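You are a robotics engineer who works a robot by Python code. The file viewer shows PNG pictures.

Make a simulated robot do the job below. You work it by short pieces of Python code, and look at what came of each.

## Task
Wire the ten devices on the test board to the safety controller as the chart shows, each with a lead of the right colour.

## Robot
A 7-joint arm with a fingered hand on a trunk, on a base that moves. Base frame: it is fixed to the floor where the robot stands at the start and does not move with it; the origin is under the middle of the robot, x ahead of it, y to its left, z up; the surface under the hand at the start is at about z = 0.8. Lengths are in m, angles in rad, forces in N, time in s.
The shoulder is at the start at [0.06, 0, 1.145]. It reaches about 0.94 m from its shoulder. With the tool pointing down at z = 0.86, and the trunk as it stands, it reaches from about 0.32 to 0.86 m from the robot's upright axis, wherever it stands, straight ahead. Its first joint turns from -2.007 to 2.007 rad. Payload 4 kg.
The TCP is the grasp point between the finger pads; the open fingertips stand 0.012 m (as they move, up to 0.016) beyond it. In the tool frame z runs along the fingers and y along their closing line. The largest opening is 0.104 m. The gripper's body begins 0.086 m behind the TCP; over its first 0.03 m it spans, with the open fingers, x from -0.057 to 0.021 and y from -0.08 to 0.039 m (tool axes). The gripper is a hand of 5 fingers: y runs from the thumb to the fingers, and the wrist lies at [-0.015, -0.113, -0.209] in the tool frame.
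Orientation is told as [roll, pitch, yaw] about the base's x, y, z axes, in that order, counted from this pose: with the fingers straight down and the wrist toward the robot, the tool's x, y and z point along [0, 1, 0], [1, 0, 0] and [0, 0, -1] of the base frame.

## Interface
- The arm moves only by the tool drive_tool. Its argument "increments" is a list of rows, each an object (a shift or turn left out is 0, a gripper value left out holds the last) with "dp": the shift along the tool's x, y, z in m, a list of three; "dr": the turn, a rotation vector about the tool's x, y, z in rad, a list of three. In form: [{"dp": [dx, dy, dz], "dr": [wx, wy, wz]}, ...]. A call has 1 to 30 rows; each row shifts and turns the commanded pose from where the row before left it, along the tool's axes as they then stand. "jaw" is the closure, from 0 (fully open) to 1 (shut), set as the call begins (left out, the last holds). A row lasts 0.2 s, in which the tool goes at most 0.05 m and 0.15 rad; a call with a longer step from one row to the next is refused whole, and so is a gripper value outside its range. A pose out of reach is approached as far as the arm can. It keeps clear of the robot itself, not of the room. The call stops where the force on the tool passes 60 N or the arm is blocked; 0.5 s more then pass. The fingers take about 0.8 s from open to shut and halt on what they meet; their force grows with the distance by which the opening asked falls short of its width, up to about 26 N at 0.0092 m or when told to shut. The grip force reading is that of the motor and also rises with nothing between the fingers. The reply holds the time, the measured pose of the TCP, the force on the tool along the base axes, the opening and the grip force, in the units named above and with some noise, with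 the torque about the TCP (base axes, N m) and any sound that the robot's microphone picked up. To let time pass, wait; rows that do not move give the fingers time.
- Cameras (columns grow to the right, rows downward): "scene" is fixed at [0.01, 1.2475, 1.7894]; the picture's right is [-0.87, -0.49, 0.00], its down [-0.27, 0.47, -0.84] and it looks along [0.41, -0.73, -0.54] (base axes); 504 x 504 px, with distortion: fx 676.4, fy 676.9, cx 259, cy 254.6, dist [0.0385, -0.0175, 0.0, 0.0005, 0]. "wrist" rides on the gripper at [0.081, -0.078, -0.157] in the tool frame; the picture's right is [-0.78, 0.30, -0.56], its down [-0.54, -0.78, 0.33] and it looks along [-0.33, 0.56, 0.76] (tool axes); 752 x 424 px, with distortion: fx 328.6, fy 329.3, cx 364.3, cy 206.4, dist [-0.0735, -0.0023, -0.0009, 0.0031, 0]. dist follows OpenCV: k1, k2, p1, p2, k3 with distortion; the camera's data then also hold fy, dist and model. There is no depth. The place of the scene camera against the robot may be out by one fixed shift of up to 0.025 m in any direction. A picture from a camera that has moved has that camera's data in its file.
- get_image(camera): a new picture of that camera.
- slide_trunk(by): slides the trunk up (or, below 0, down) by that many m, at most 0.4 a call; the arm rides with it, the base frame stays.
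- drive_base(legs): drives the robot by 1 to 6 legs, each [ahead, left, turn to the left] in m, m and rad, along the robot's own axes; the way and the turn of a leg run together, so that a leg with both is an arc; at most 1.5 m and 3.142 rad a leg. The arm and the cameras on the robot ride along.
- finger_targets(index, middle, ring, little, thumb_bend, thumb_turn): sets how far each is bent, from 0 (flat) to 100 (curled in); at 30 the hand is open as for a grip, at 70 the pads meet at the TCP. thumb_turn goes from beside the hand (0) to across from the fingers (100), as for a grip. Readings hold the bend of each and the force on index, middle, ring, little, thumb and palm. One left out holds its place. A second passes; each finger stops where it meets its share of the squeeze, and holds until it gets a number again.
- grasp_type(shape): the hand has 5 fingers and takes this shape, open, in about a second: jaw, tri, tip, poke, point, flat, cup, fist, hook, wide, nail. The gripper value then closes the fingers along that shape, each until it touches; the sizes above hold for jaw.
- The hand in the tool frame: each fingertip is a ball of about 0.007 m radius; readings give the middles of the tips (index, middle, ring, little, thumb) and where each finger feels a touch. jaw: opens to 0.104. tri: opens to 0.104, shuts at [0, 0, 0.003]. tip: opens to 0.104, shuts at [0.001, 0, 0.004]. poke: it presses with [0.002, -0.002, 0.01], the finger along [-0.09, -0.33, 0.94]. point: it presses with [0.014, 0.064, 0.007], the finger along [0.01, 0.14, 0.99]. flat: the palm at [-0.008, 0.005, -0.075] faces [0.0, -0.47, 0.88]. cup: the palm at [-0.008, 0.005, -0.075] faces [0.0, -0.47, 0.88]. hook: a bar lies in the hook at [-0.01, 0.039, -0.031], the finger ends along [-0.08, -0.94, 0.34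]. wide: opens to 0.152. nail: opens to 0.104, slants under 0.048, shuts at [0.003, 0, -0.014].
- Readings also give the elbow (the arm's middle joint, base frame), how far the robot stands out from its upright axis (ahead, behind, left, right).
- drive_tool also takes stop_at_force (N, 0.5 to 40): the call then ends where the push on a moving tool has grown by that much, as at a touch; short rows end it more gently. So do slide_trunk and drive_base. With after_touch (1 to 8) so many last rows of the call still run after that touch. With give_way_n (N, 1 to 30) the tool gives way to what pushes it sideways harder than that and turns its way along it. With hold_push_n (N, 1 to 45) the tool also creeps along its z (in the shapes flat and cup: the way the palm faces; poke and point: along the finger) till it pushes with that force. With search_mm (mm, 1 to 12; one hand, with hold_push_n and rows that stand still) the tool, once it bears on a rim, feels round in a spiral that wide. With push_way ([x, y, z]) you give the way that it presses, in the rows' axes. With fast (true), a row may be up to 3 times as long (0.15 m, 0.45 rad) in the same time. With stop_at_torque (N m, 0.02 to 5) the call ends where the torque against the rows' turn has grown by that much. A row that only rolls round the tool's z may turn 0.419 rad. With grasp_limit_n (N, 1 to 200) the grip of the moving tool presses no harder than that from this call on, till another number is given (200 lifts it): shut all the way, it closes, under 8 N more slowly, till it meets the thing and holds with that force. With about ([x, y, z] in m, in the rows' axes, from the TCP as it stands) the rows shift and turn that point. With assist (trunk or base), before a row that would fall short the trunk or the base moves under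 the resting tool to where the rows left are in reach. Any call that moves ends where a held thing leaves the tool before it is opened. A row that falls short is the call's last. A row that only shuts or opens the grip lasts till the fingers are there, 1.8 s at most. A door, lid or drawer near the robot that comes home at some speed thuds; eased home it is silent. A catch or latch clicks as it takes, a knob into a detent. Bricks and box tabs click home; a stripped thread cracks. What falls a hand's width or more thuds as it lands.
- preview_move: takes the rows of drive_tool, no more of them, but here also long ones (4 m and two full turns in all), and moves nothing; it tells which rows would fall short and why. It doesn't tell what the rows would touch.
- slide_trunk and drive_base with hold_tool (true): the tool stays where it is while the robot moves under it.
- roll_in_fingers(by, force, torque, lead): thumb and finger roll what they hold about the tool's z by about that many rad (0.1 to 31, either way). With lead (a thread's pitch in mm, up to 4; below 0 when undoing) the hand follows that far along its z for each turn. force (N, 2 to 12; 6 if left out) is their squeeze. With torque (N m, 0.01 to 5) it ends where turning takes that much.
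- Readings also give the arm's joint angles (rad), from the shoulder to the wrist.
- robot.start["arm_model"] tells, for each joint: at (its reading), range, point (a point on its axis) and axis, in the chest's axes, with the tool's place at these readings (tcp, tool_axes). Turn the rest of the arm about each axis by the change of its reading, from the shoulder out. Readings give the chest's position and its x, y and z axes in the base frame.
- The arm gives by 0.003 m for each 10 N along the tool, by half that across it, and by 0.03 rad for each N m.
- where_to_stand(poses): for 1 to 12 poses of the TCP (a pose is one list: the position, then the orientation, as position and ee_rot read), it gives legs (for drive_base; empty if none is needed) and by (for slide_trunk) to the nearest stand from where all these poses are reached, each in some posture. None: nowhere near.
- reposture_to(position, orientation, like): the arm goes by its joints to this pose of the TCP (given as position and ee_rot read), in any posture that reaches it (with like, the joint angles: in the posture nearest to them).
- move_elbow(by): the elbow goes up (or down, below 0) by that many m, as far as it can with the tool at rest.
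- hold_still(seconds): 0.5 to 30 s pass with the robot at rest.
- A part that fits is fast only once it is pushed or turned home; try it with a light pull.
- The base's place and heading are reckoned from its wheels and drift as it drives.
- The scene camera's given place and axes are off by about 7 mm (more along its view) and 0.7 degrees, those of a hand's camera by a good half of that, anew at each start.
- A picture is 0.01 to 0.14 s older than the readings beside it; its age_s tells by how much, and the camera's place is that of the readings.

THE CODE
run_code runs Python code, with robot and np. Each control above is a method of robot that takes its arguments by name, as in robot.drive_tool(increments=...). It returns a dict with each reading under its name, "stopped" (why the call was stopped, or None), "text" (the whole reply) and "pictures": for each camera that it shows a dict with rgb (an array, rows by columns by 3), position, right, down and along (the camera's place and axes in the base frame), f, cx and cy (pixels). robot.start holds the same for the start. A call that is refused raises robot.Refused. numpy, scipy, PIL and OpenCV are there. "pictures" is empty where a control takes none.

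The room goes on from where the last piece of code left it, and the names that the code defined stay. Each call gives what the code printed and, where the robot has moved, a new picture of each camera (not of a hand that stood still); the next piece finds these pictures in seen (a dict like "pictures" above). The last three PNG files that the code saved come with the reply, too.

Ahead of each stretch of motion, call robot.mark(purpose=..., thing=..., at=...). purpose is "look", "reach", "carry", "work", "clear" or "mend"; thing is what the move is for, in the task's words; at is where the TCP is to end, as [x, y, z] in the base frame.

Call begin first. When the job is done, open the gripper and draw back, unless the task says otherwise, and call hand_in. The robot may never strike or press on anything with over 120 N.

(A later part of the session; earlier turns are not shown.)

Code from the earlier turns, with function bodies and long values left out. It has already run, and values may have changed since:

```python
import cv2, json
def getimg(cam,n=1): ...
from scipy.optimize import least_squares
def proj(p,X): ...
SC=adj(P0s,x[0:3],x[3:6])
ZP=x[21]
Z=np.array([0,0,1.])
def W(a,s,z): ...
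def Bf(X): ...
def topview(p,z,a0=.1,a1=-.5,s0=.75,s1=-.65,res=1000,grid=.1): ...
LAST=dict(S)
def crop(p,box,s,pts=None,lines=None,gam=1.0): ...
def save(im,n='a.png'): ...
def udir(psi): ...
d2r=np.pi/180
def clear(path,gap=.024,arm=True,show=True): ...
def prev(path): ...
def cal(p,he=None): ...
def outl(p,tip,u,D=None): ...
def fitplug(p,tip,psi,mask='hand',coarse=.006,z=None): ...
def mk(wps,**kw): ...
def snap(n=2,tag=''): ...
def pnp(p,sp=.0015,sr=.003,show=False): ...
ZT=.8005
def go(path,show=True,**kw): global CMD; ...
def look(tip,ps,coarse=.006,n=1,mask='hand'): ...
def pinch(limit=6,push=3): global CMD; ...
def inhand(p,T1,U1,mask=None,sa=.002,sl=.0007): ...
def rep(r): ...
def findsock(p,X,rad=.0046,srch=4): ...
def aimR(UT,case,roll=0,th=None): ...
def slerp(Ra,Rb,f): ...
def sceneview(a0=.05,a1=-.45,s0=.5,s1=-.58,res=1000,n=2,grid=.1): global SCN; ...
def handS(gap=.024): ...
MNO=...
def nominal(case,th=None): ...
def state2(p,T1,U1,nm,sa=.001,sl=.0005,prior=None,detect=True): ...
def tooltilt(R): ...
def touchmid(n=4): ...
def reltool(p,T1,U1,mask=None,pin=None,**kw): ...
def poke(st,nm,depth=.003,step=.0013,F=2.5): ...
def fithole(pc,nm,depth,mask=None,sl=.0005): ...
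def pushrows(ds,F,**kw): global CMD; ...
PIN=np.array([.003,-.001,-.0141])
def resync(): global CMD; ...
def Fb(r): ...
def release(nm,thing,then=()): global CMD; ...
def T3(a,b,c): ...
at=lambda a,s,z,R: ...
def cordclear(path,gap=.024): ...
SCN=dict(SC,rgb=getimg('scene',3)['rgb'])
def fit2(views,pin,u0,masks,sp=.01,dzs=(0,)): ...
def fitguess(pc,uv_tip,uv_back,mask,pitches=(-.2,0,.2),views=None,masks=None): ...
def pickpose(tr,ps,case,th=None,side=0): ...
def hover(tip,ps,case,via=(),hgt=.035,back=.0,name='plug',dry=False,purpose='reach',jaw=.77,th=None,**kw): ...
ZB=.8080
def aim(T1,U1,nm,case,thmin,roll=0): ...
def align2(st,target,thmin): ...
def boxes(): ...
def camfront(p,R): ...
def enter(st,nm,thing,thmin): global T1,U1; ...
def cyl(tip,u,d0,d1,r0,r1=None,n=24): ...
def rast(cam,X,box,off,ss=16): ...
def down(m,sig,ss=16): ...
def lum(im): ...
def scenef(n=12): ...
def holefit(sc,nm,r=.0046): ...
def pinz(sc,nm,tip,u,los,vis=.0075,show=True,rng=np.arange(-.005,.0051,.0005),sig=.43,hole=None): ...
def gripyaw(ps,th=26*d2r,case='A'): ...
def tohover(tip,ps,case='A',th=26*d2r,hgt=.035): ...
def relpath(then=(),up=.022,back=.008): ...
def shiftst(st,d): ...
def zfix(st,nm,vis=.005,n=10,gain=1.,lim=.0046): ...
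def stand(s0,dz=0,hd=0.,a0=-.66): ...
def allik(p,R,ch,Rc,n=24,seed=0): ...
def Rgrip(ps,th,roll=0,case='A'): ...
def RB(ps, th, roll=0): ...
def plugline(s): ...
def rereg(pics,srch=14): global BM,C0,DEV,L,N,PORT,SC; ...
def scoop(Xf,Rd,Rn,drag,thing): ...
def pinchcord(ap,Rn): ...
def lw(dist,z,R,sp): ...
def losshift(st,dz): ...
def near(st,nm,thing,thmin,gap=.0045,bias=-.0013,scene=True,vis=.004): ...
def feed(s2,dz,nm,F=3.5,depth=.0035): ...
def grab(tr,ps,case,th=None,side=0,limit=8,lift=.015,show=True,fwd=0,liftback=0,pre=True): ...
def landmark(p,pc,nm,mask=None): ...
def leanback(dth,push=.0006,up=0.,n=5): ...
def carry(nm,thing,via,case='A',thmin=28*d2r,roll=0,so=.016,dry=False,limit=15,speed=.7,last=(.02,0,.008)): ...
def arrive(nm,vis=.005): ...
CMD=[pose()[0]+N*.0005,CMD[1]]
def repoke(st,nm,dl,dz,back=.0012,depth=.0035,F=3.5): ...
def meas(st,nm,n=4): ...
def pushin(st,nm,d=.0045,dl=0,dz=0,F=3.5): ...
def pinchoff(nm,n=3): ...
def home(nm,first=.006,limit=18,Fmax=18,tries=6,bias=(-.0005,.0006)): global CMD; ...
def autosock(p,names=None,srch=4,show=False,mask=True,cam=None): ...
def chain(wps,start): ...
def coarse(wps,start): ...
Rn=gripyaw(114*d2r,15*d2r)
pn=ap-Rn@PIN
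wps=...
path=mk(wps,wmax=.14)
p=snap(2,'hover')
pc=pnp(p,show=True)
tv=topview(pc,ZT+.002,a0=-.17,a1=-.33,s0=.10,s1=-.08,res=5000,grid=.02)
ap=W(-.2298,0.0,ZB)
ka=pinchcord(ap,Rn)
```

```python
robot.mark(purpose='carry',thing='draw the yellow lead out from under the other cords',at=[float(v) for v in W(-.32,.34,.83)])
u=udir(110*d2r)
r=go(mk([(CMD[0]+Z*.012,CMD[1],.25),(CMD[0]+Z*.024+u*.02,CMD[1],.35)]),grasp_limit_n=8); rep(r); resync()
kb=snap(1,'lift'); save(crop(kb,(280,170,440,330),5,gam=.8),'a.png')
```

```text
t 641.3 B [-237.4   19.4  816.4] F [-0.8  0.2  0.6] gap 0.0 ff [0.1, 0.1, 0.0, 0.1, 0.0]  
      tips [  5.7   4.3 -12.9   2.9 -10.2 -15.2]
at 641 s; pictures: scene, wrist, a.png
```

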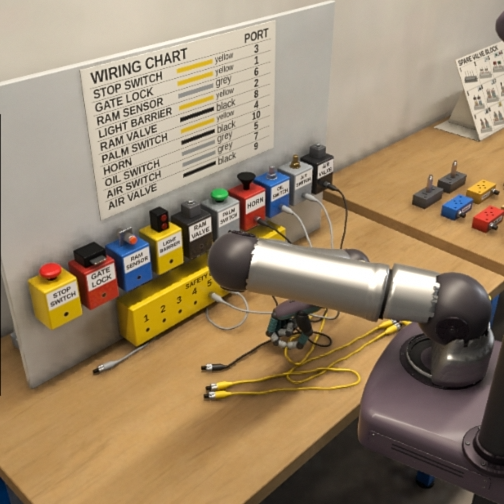

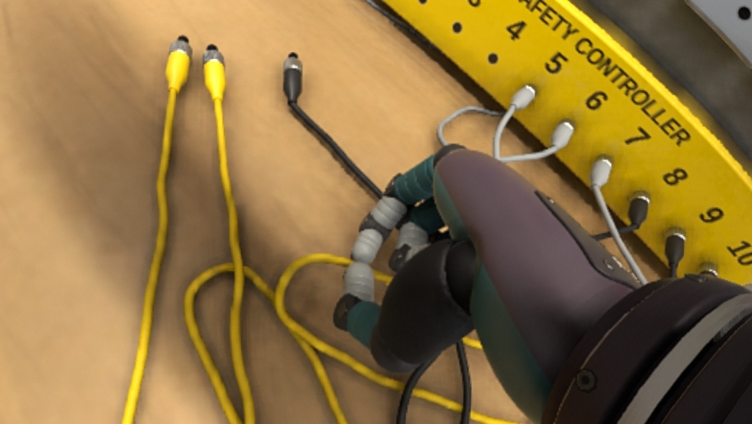

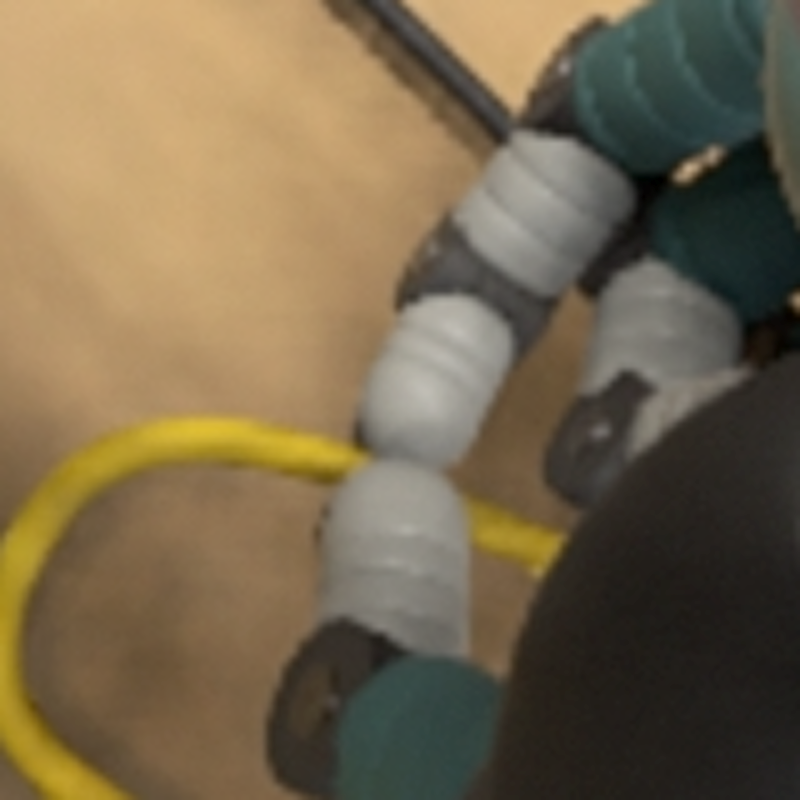

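```python
Rd1=gripyaw(112*d2r,15*d2r)
path=mk([(W(-.27,.12,.828),CMD[1],.4),(W(-.315,.27,.835),Rd1,.45)]); clear(path); prev(path)
r=go(path,grasp_limit_n=10); rep(r); print(r['joint angles'])
save(sceneview(0.0,-.45,.45,-.35,res=1200,n=4,grid=.1),'top.png')
```

```text
rows 18 near(d,row,sphere/52): {'table': (0.022, 0, 7)} ik 0.0 q [-0.54  0.82 -0.28  2.38  2.81  0.78 -2.44]
preview: every row is in reach
fingertips at the last pose, as now bent (base frame): [[0.498, 0.512, 0.848], [0.494, 0.488, 0.885], [0.494, 0.469, 0.888], [0.494, 0.457, 0.89], [0.484, 0.508, 0.849]]
t 646.3 B [-314.8  271.4  835.2] F [-0.5 -0.2 -0.5] gap 0.0 ff [0.0, 0.0, 0.1, 0.1, 0.1]  
      tips [  5.7   4.3 -12.9   2.9 -10.2 -15.2]
[-1.126, 1.141, -0.867, 2.375, 2.599, 1.028, -1.754]
at 646 s; pictures: scene, wrist, top.png
```

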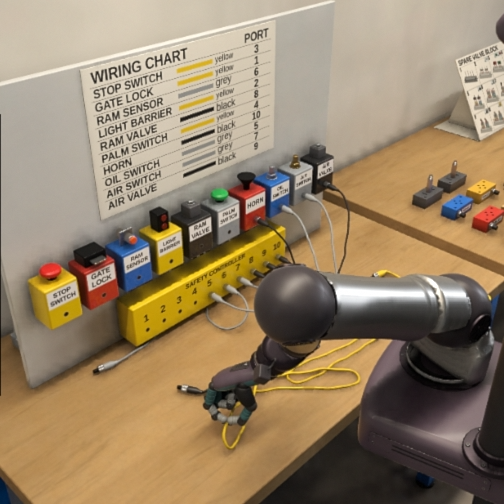

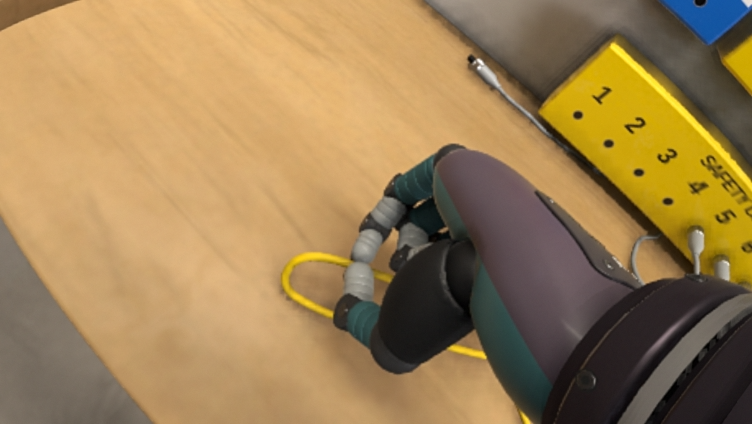

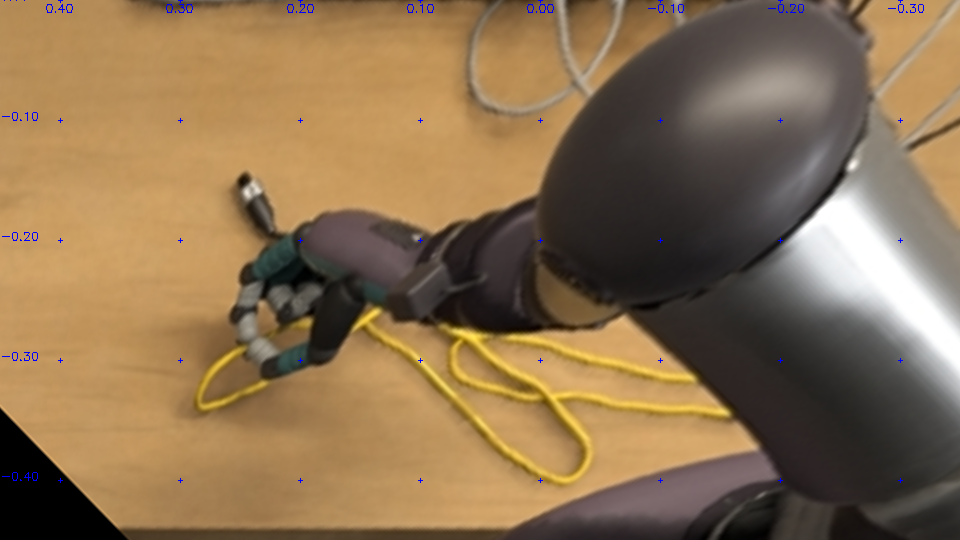

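```python
path=mk([(W(-.335,.41,.85),gripyaw(115*d2r,12*d2r),.4)]); clear(path)
r=go(path,grasp_limit_n=10); rep(r); print(r['joint angles'])
save(sceneview(0.0,-.45,.5,-.3,res=1200,n=4,grid=.1),'top.png')
```

```text
rows 11 near(d,row,sphere/52): {} ik 0.0 q [-1.28  0.9  -0.66  2.15  2.73  0.46 -1.83]
t 649.0 B [-335.3  411.9  848.8] F [0.3 0.7 0.4] gap 0.0 ff [0.0, 0.1, 0.0, 0.0, 0.0]  
      tips [  5.7   4.3 -12.9   2.9 -10.2 -15.2]
[-1.403, 1.0, -0.806, 2.142, 2.581, 0.517, -1.574]
at 649 s; pictures: scene, wrist, top.png
```

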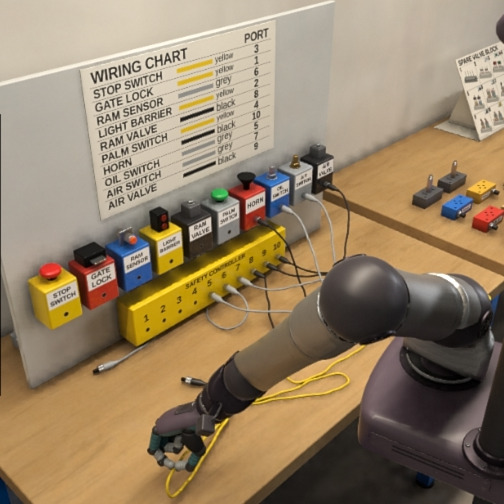

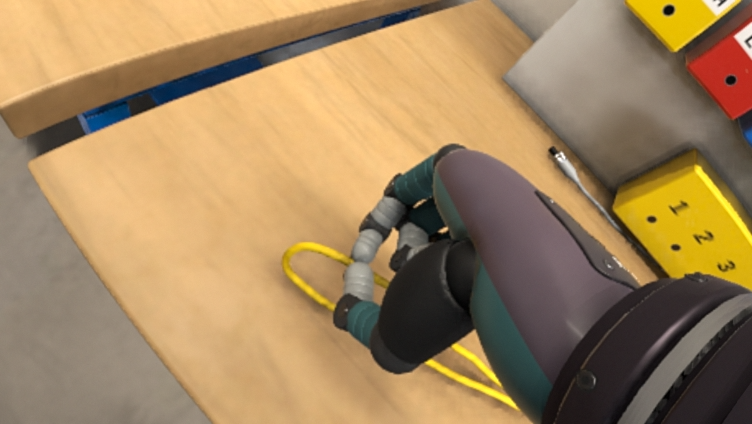

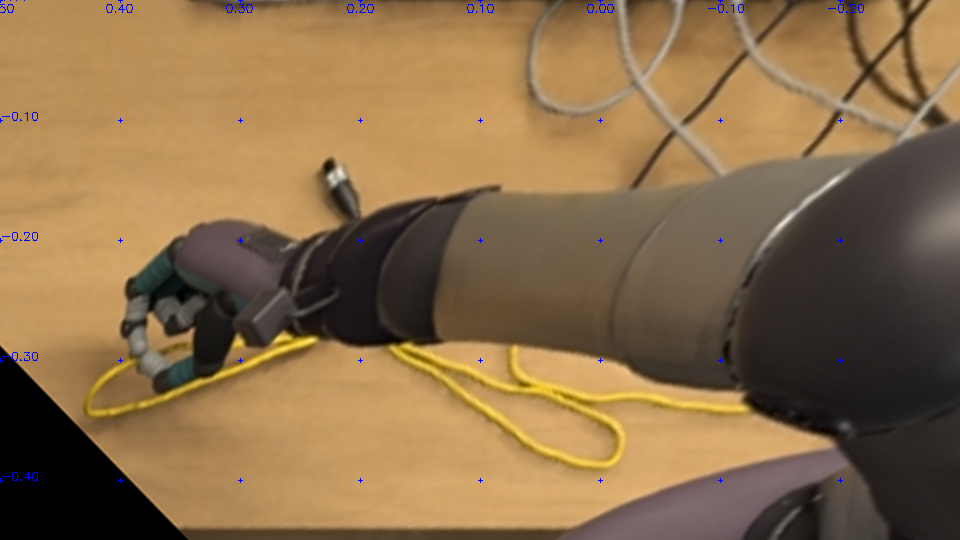

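```python
def pv(wps):
    return prev([tuple(CMD)]+[(w[0],w[1]) for w in wps])
G=lambda ps,th: gripyaw(ps*d2r,th*d2r)
resync()
for name,seq in (('ccw',(135,170,205,238)),('cw',(70,0,-65,-122))):
    wps=[(W(-.31,.34,.97),G(seq[0],10)),(W(-.28,.25,1.12),G(seq[1],5)),(W(-.26,.33,1.22),G(seq[2],0)),(W(-.21,.44,1.21),G(seq[3],-5)),(W(-.29,.32,1.0),G(seq[3],3)),(W(-.385,.175,.81),G(seq[3],12))]
    print(name); pv(wps)
```

```text
ccw
preview: every row is in reach
fingertips at the last pose, as now bent (base frame): [[0.399, 0.435, 0.824], [0.419, 0.445, 0.863], [0.434, 0.456, 0.866], [0.443, 0.463, 0.87], [0.41, 0.426, 0.825]]
cw
preview: would fall short: row 3, 4, 5 (row 3: joint 5, 6 at its end (1 is at the shoulder); short by 0.065 m and 0.559 rad; another posture of the arm reaches the last pose; with assist the robot looks for a place from which the rows are in reach)
fingertips at the last pose, as now bent (base frame): [[0.399, 0.435, 0.824], [0.419, 0.445, 0.863], [0.434, 0.456, 0.866], [0.443, 0.463, 0.87], [0.41, 0.426, 0.825]]
at 649 s; pictures: scene, wrist
```

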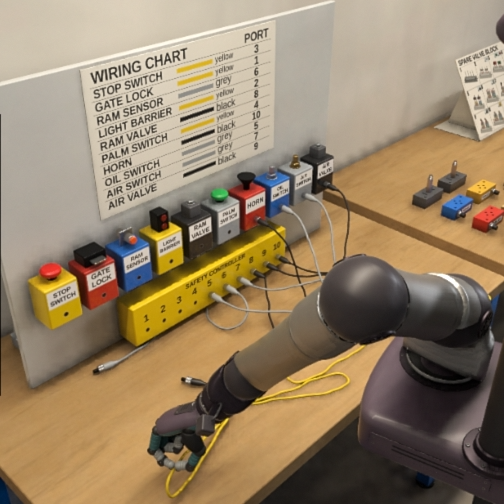

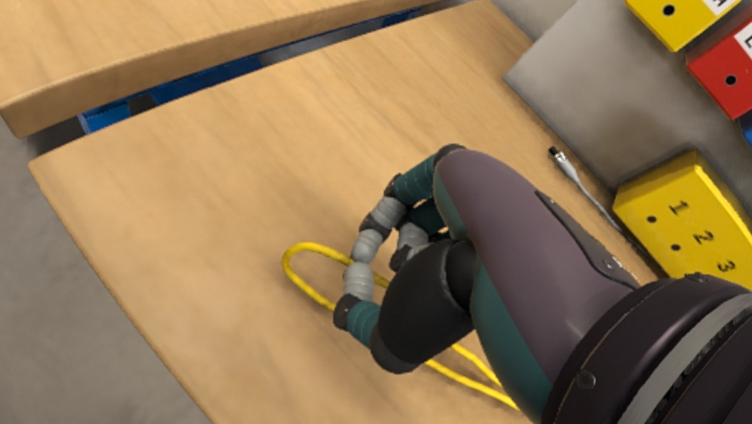

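```python
path=mk([(W(-.315,.36,.96),G(132,10),.6),(W(-.285,.26,1.11),G(168,5),.6)]); clear(path); prev(path[:31])
robot.mark(purpose='carry',thing='yellow lead to the free place at the left',at=[float(v) for v in W(-.385,.175,.81)])
r=go(path,grasp_limit_n=10); rep(r); print(r['joint angles'])
save(cv2.resize(getimg('scene',4)['rgb'].astype(np.uint8)[220:480,120:400],None,fx=3.5,fy=3.5,interpolation=cv2.INTER_CUBIC),'a.png')
```

```text
rows 16 near(d,row,sphere/52): {} ik 0.0 q [-0.23  0.1  -0.22  1.97  0.78  0.98 -1.49]
preview: every row is in reach
fingertips at the last pose, as now bent (base frame): [[0.519, 0.497, 1.123], [0.531, 0.483, 1.165], [0.545, 0.473, 1.171], [0.555, 0.467, 1.176], [0.515, 0.483, 1.125]]
t 652.9 B [-284.6  260.1 1107.1] F [-0.   0.1  0.6] gap 0.0 ff [0.0, 0.0, 0.0, 0.0, 0.0]  
   off by [ 0.4  0.1 -2.9] mm 0.005 rad q [-1.096, 0.26, -1.21, 1.981, 1.004, 1.124, -1.658]
      tips [  5.7   4.3 -12.9   2.  -11.  -15.2]
[-1.096, 0.26, -1.21, 1.981, 1.004, 1.124, -1.658]
at 653 s; pictures: scene, wrist, a.png
```

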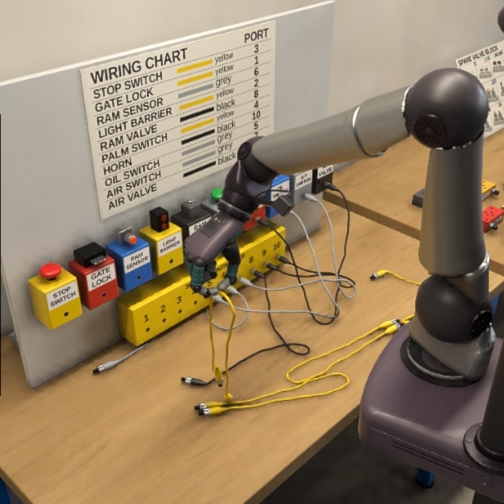

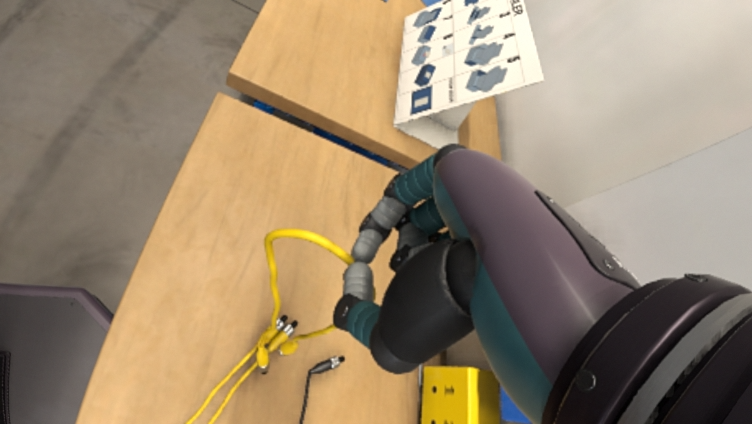

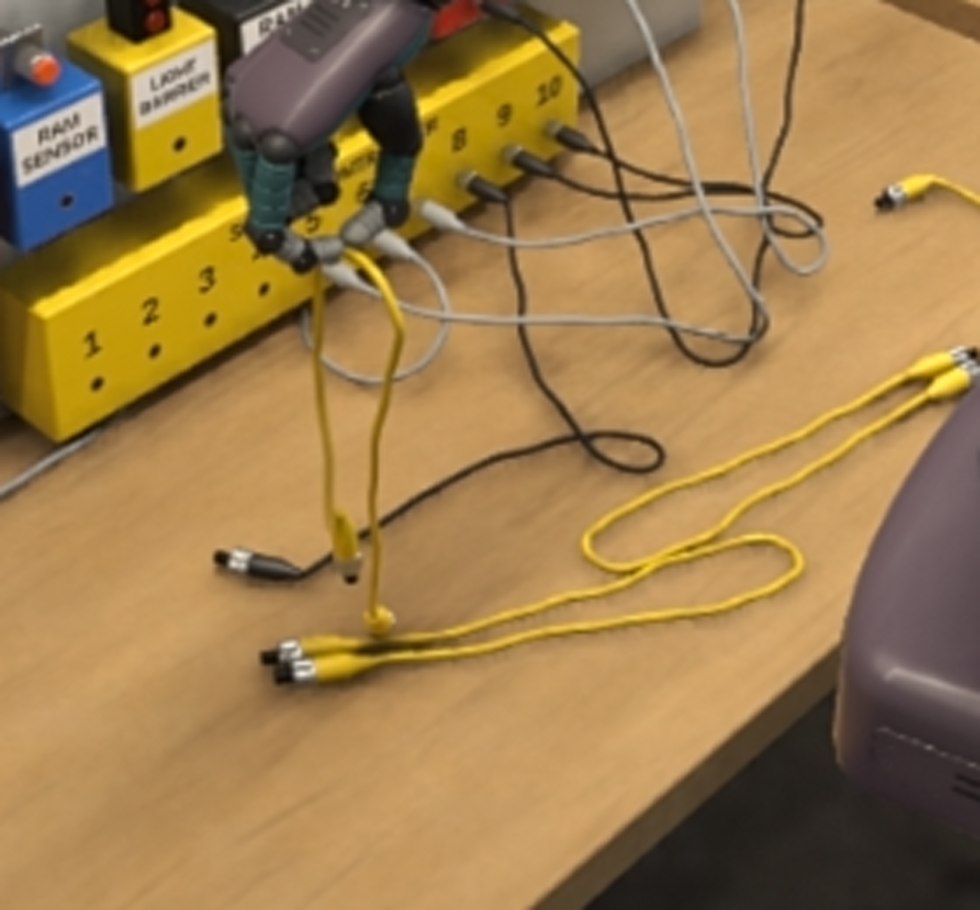

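```python
pw=cal(snap(2,'hang')); scn=dict(SC,rgb=getimg('scene',4)['rgb'])
save(crop(pw,(230,280,350,400),7,gam=.9),'a.png')
def tri2(c1,uv1,c2,uv2,X0):
    o=least_squares(lambda X:np.r_[proj(c1,X)[0]-uv1,proj(c2,X)[0]-uv2],X0,x_scale=.001); return Bf(o.x).round(3),o.fun.round(1)
sx=lambda x,y:np.array([120+x/3.5,220+y/3.5])
print('long tail',tri2(pw,[262,338],scn,sx(372,612),W(-.3,.22,.83)))
print('short tail',tri2(pw,[296,340],scn,sx(340,512),W(-.25,.25,.9)))
print('hairpin',tri2(pw,[270,235],scn,sx(400,325),W(-.33,.27,1.09)))
```

```text
long tail (array([-0.273,  0.233,  0.856]), array([-0.8,  0.3, -1.3, -0.4]))
short tail (array([-0.249,  0.233,  0.914]), array([-0.9,  0.3, -1.5, -0.6]))
hairpin (array([-0.334,  0.265,  1.102]), array([-0.2,  0.1, -0.7, -0.3]))
at 656 s; pictures: a.png
```

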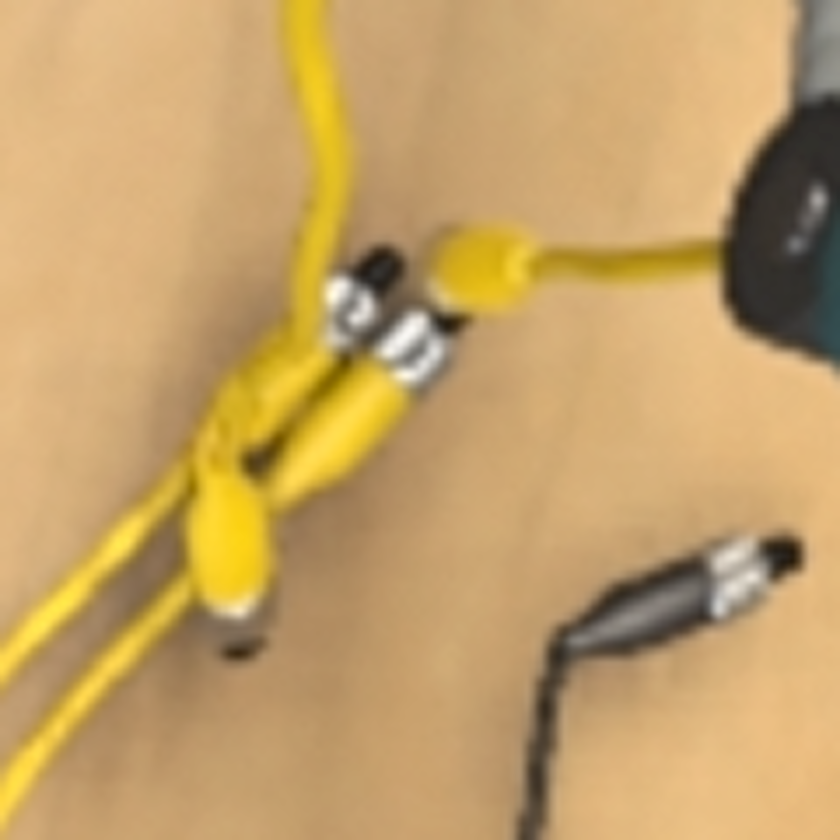

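```python
resync()
wps=[(W(-.275,.265,1.165),G(170,3),.5),(W(-.19,.45,1.17),G(178,-3),.55),(W(-.155,.515,1.155),G(180,-5),.35)]
path=mk(wps); clear(path); prev(path[:31])
r=go(path,grasp_limit_n=10); print(r['joint angles'])
wps2=[(W(-.175,.497,1.112),G(181,-4),.3),(W(-.225,.435,1.045),G(186,0),.45),(W(-.28,.368,.985),G(200,4),.5),(W(-.35,.29,.885),G(218,9),.55),(W(-.383,.255,.815),G(225,12),.45)]
path2=mk(wps2); clear(path2); prev(path2[:31])
save(cv2.resize(getimg('scene',1)['rgb'].astype(np.uint8)[244:504,0:280],None,fx=3.5,fy=3.5,interpolation=cv2.INTER_CUBIC),'a.png')
```

```text
rows 20 near(d,row,sphere/52): {} ik 0.0 q [-0.37  0.69  0.1   1.01  0.46  0.99 -1.09]
preview: every row is in reach
fingertips at the last pose, as now bent (base frame): [[0.706, 0.71, 1.171], [0.713, 0.701, 1.215], [0.728, 0.695, 1.224], [0.738, 0.692, 1.231], [0.704, 0.695, 1.173]]
t 664.2 B [-155.2  516.3 1158.9] F [-0.4 -0.4 -0.9] gap 0.0 ff [0.0, 0.0, 0.1, 0.0, 0.0]  
   off by [-0.2  1.3  3.9] mm 0.004 rad q [-0.846, 0.833, -0.922, 1.021, 1.237, 1.267, -1.353]
[-0.846, 0.833, -0.922, 1.021, 1.237, 1.267, -1.353]
rows 29 near(d,row,sphere/52): {'table': (0.021, 29, 7)} ik 0.0 q [ 0.01  0.95  0.25  1.92  0.48  0.77 -2.29]
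preview: every row is in reach
fingertips at the last pose, as now bent (base frame): [[0.421, 0.514, 0.831], [0.443, 0.519, 0.871], [0.46, 0.526, 0.874], [0.471, 0.531, 0.878], [0.431, 0.502, 0.833]]
at 664 s; pictures: scene, wrist, a.png
```

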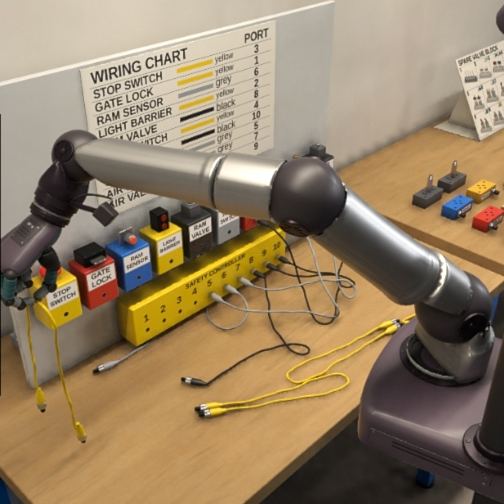

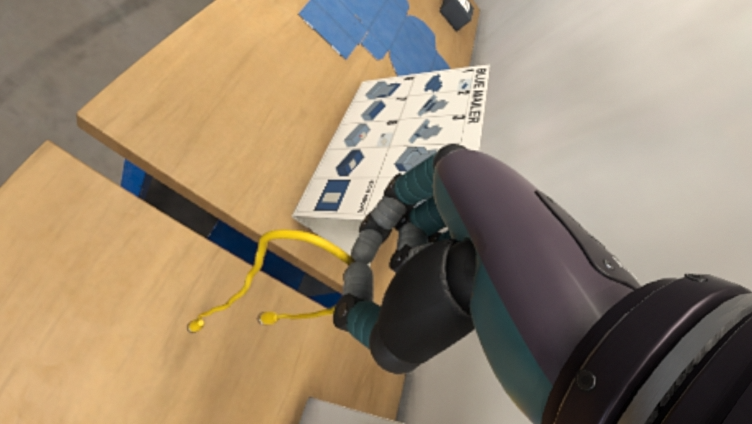

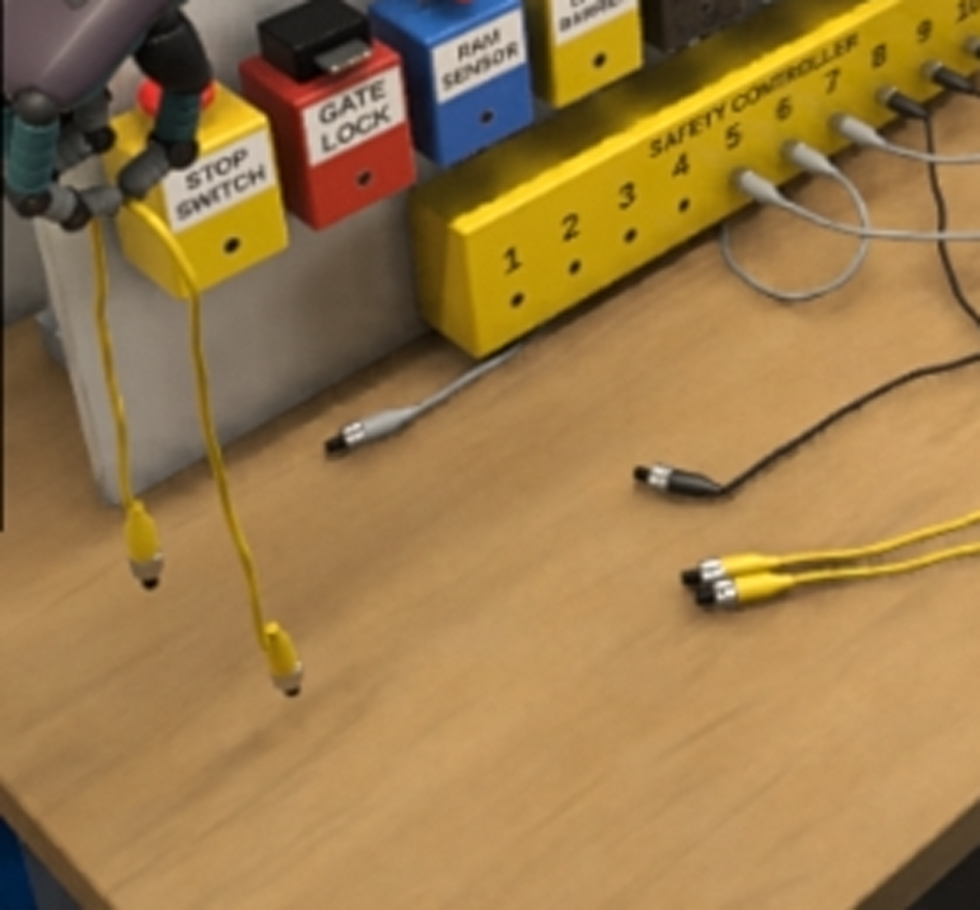

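```python
r=go(mk(wps2),grasp_limit_n=10); print(r['joint angles'])
save(sceneview(0.05,-.45,.6,-.1,res=1300,n=2,grid=.1),'top.png')
```

```text
t 674.1 B [-383.1  254.6  817.8] F [0.4 0.2 0.4] gap 0.0 ff [0.0, 0.0, 0.0, 0.1, 0.0]  
   off by [-0.1 -0.4  2.8] mm 0.007 rad q [-0.731, 1.068, -0.628, 1.927, 1.22, 1.257, -2.782]
[-0.731, 1.068, -0.628, 1.927, 1.22, 1.257, -2.782]
at 674 s; pictures: scene, wrist, top.png
```

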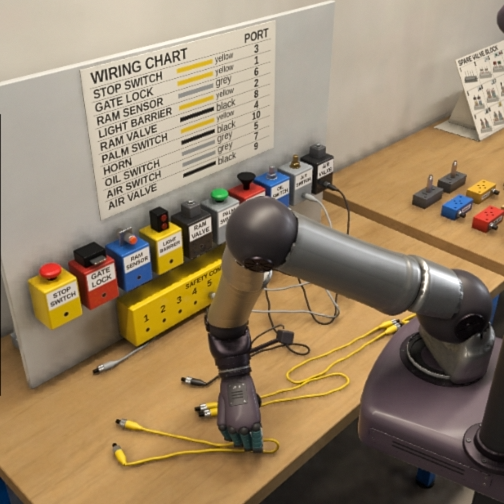

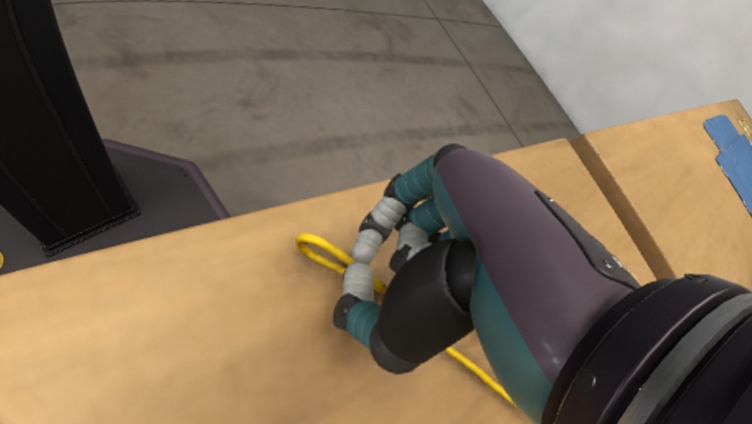

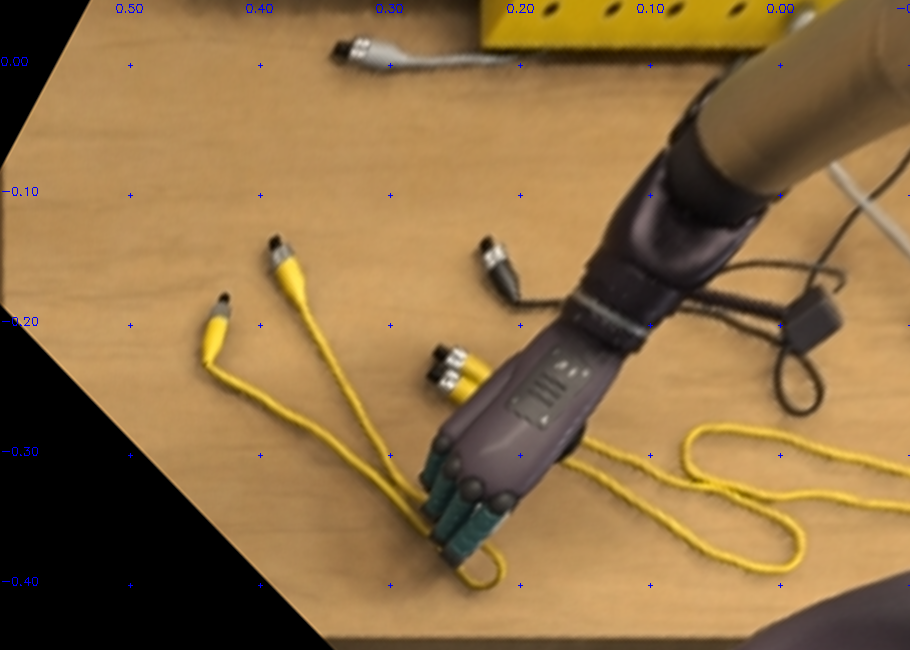

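```python
resync()
r=go(mk([(CMD[0]-Z*.016,CMD[1],.3)]),show=False)
robot.mark(purpose='clear',thing='yellow lead',at=[float(v) for v in W(-.33,.29,.88)])
c=CMD[0].copy(); path=[tuple(CMD)]*3+mk([(c+Z*.035,CMD[1],.5),(W(-.34,.29,.885),G(190,15),.9)])[1:]
r=go(path,jaw=.77)
save(sceneview(0.05,-.45,.6,-.1,res=1300,n=4,grid=.1),'top.png')
tipg,psg,rms=fitplug(SCN,W(-.137,.387,ZP),22*d2r,mask=None,coarse=.006); print(Bf(tipg),psg/d2r,rms)
tipb,psb,rms=fitplug(SCN,W(-.182,.428,ZP),-15*d2r,mask=None,coarse=.006); print(Bf(tipb),psb/d2r,rms)
```

```text
t 679.0 B [-339.4  290.2  884.8] F [ 0.7 -0.1  0.2] gap 0.024 ff [0.1, 0.0, 0.0, 0.0, 0.0]  
[-0.1528  0.4025  0.8076] 26.521833925064417 8.697405623757657
[-0.1809  0.4225  0.8076] -16.02312635132832 6.562795977424545
at 679 s; pictures: scene, wrist, top.png
```

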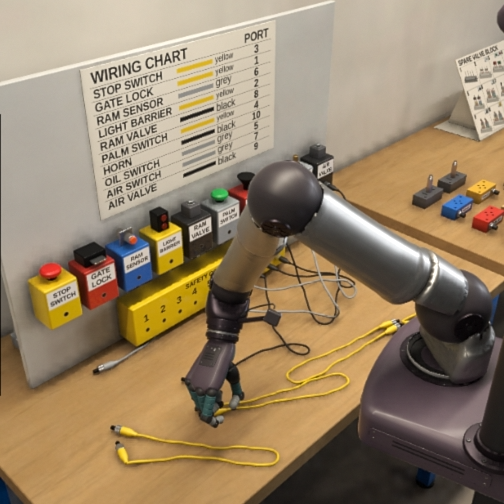

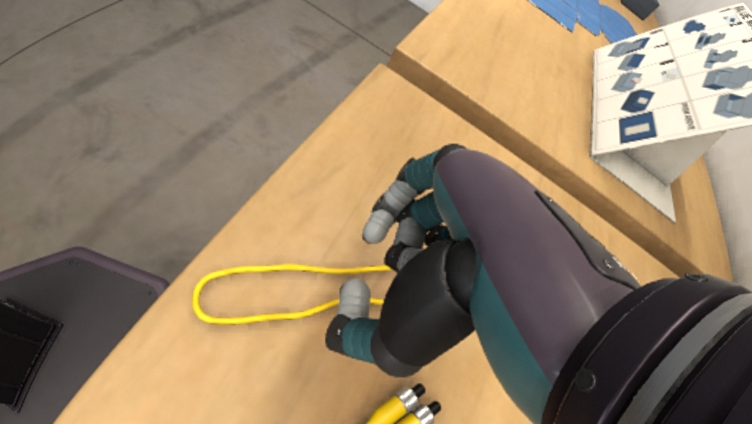

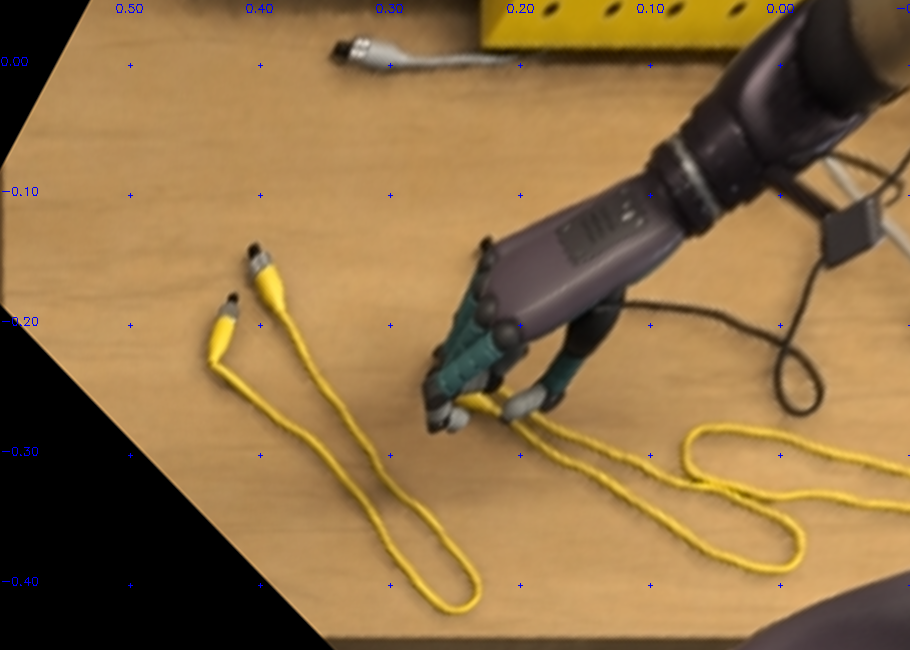

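```python
tipg,psg,rms=fitplug(SCN,W(-.142,.405,ZP),25*d2r,mask=None,coarse=.006); print(Bf(tipg),psg/d2r,rms)
tipg,psg=tipb,psb
via=[(W(-.29,.34,.895),G(115,20),1.1),(W(-.24,.40,.88),G(40,25),1.1)]
path=hover(tipg,psg,'A',via=via,th=28*d2r,jaw=.77,dry=True)
pg,Rg=pickpose(tipg,psg,'A',28*d2r); pv([(v[0],v[1]) for v in via]+[(pg+Z*.03,Rg),(pg,Rg)])
```

```text
[-0.1434  0.4082  0.8076] 25.02342398773681 6.094563794818222
rows 31 near(d,row,sphere/52): {} ik 0.007 q [-0.69  1.33  0.18  0.93  2.43 -1.54  0.19]
   cords {}
preview: every row is in reach
fingertips at the last pose, as now bent (base frame): [[0.621, 0.623, 0.843], [0.61, 0.656, 0.868], [0.597, 0.667, 0.867], [0.586, 0.674, 0.868], [0.64, 0.657, 0.844]]
preview: every row is in reach
fingertips at the last pose, as now bent (base frame): [[0.622, 0.625, 0.807], [0.612, 0.657, 0.832], [0.598, 0.669, 0.831], [0.588, 0.676, 0.832], [0.641, 0.658, 0.808]]
at 679 s; pictures: scene, wrist
```

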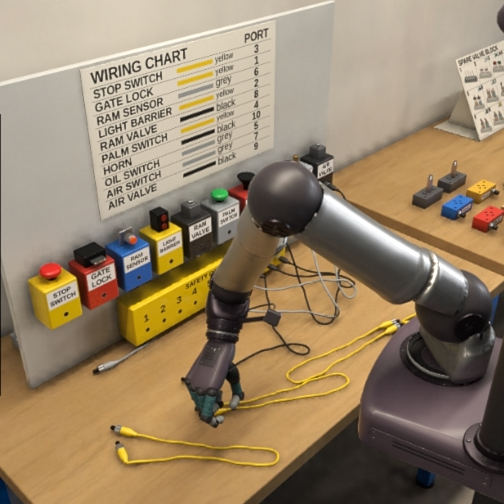

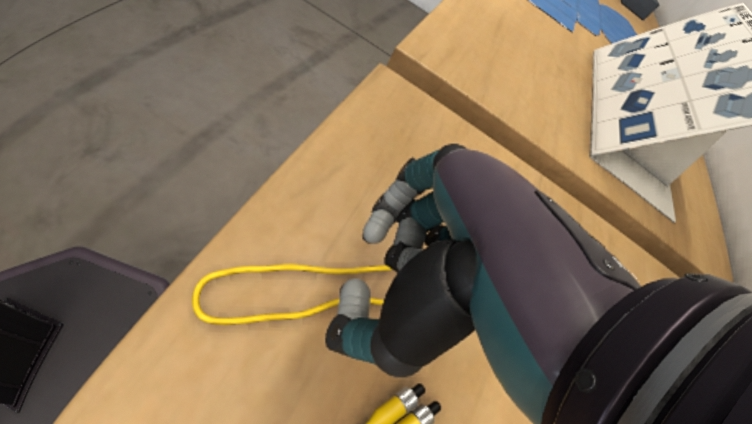

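```python
hover(tipg,psg,'A',via=via,th=28*d2r,jaw=.77,name='yellow lead plug'); print(LAST['joint angles'],Bf(LAST['elbow']))
p,pc,tip,ps,tr=look(tipg,psg,coarse=.003,mask=MNO); print(Bf(tr))
save(crop(pc,(260,160,460,330),4,None,outl(pc,tip,udir(ps)),.8),'a.png')
```

```text
rows 31 near(d,row,sphere/52): {} ik 0.007 q [-0.69  1.33  0.18  0.93  2.43 -1.54  0.19]
   cords {}
t 686.4 B [-210.7  431.6  829.6] F [ 0.1  0.7 -0.6] gap 0.024 ff [0.0, 0.0, 0.0, 0.0, 0.0]  
[-0.815, 1.328, -0.098, 0.932, 2.683, -1.468, 0.08] [-0.4455  0.3439  1.2294]
plug [-0.1823  0.4239  0.8076] -17.8 8.5
[-0.1823  0.4239  0.8076]
at 686 s; pictures: scene, wrist, a.png
```

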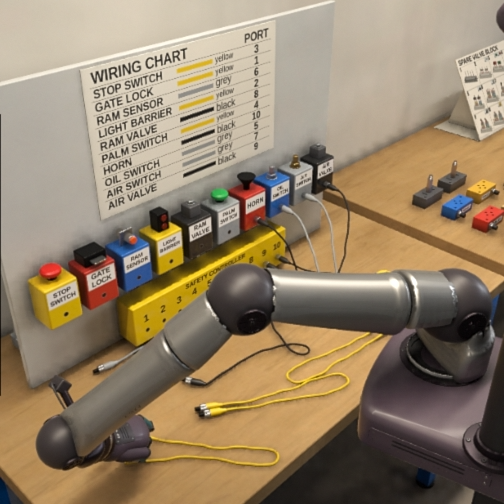

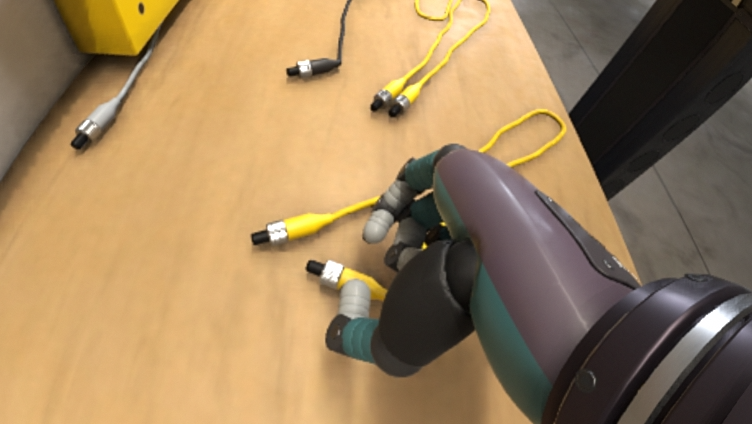

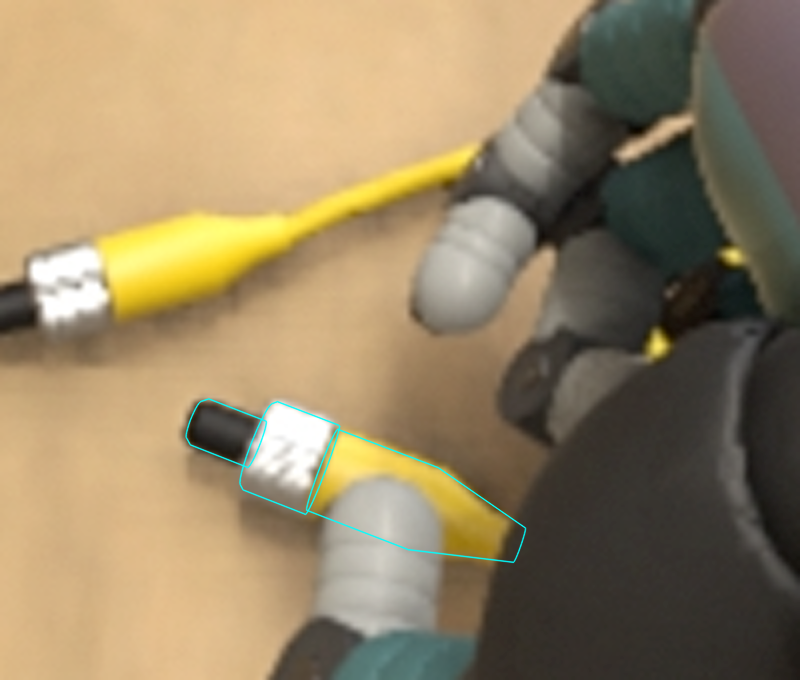

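```python
T1,U1=grab(tr,ps,'A',th=28*d2r)
via=[(-.2,.39,.88,.15),(-.15,.27,.955,.6),(-.10,.15,.925,.95)]
path=carry('p4','yellow lead plug to port 4',via=via,thmin=28.5*d2r,roll=0,last=(.018,.008,.012),dry=True)
```

```text
t 688.7 B [-211.8  433.2  795.1] F [ 0.2 -0.3 -0.5] gap 0.024 ff [0.0, 0.1, 0.1, 0.0, 0.0]  
   before [1.3 0.4 2.8] ball heights [808.4 808.6] err [0.3 0.7 1. ]
t 690.4 B [-212.   433.1  794.9] F [0.1 0.1 0.5] gap 0.0087 ff [8.4, 0.0, 0.0, 0.0, 8.2]  touch [(0, [2.4, 7.0, -12.5]), (4, [2.2, -7.8, -14.6])] 
      tips [  3.2  11.3 -12.5   1.5 -13.5 -14.7]
t 691.5 B [-212.3  432.6  808.3] F [ 0.2  0.7 -0.8] gap 0.0084 ff [9.8, 0.0, 0.0, 0.0, 9.8]  touch [(0, [3.7, 6.0, -13.1]), (4, [2.6, -7.9, -14.8])] 
      tips [  3.2  11.3 -12.5   2.4 -14.7 -15. ]
in hand: pin [  2.2  -1.1 -13.8] yaw -2.1 tilt 27.3 rms 9.1
rows 24 near(d,row,sphere/52): {'ctrl': (0.017, 24, 0), 'dev': (0.001, 24, 50), 'knobs': (0.025, 24, 50), 'table': (0.013, 0, 7), 'p5': (0.002, 24, 16)} ik 0.0 q [ 0.07  1.09  0.14  1.5   1.77 -0.89 -0.02]
   cords {'p5': (0.009, 24, 16)}
preview: every row is in reach
fingertips at the last pose, as now bent (base frame): [[0.693, 0.237, 0.845], [0.666, 0.258, 0.88], [0.65, 0.266, 0.877], [0.638, 0.271, 0.876], [0.699, 0.261, 0.847]]
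at 692 s; pictures: scene, wrist, g.png
```

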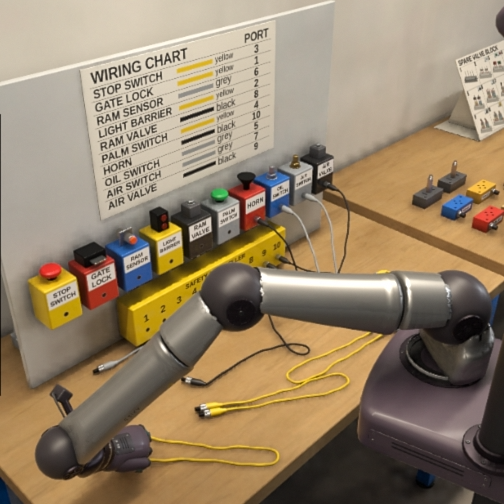

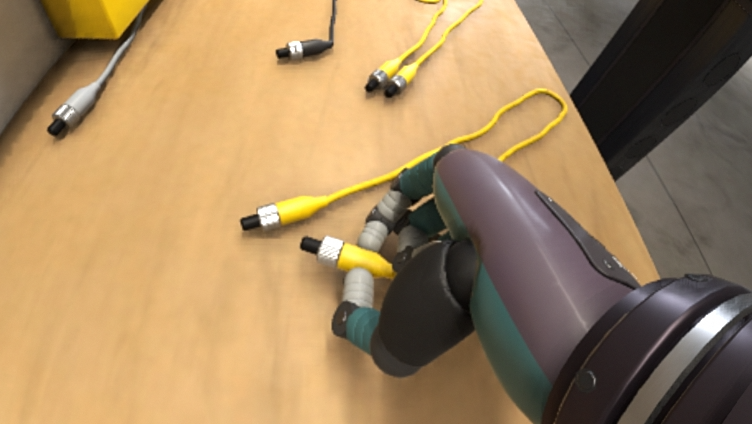

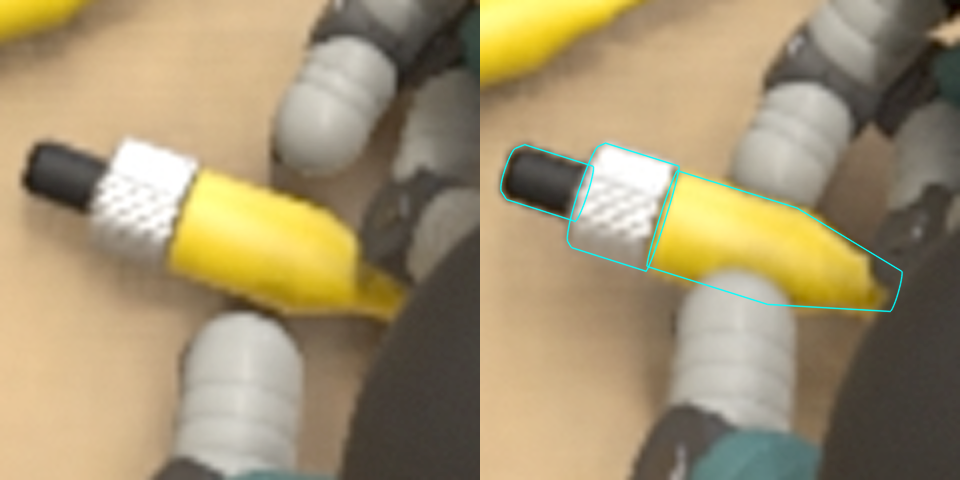

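```python
via=[(-.205,.39,.885,.15),(-.16,.27,.975,.6),(-.105,.145,.94,.95)]
r=carry('p4','yellow lead plug to port 4',via=via,thmin=28.5*d2r,roll=0,last=(.018,.008,.012)); print(r['joint angles'])
st,s1=arrive('p4')
```

```text
rows 25 near(d,row,sphere/52): {'ctrl': (0.017, 25, 0), 'dev': (0.001, 25, 50), 'knobs': (0.025, 25, 50), 'table': (0.013, 0, 7), 'p5': (0.002, 25, 16)} ik 0.0 q [ 0.07  1.09  0.14  1.5   1.77 -0.89 -0.02]
   cords {'p5': (0.009, 25, 16)}
t 696.7 B [-46.4  67.2 830.9] F [ 0.5 -0.2  0.2] gap 0.0076 ff [13.2, 0.0, 0.1, 0.0, 13.3]  touch [(0, [3.3, 6.3, -12.5]), (4, [2.1, -8.3, -13.9])] 
      tips [  3.6  10.  -12.9   2.1 -12.6 -15.5]
[-0.131, 1.054, -0.117, 1.602, 1.936, -0.726, 0.01]
in hand: pin [  2.2  -0.8 -13.8] yaw -3.5 tilt 27.9 rms 14.0 | tip-socket [-15.7   0.1  -0.3] dir [1.    0.02  0.011] ['p3', 'p4'] cam off [ 1.2 -0.5 -0. ]
scene: shift -5.0 tip-socket [-14.6  -2.2  -5.3] rms [0.9 0.9 1. ]
at 697 s; pictures: scene, wrist, a.png
```

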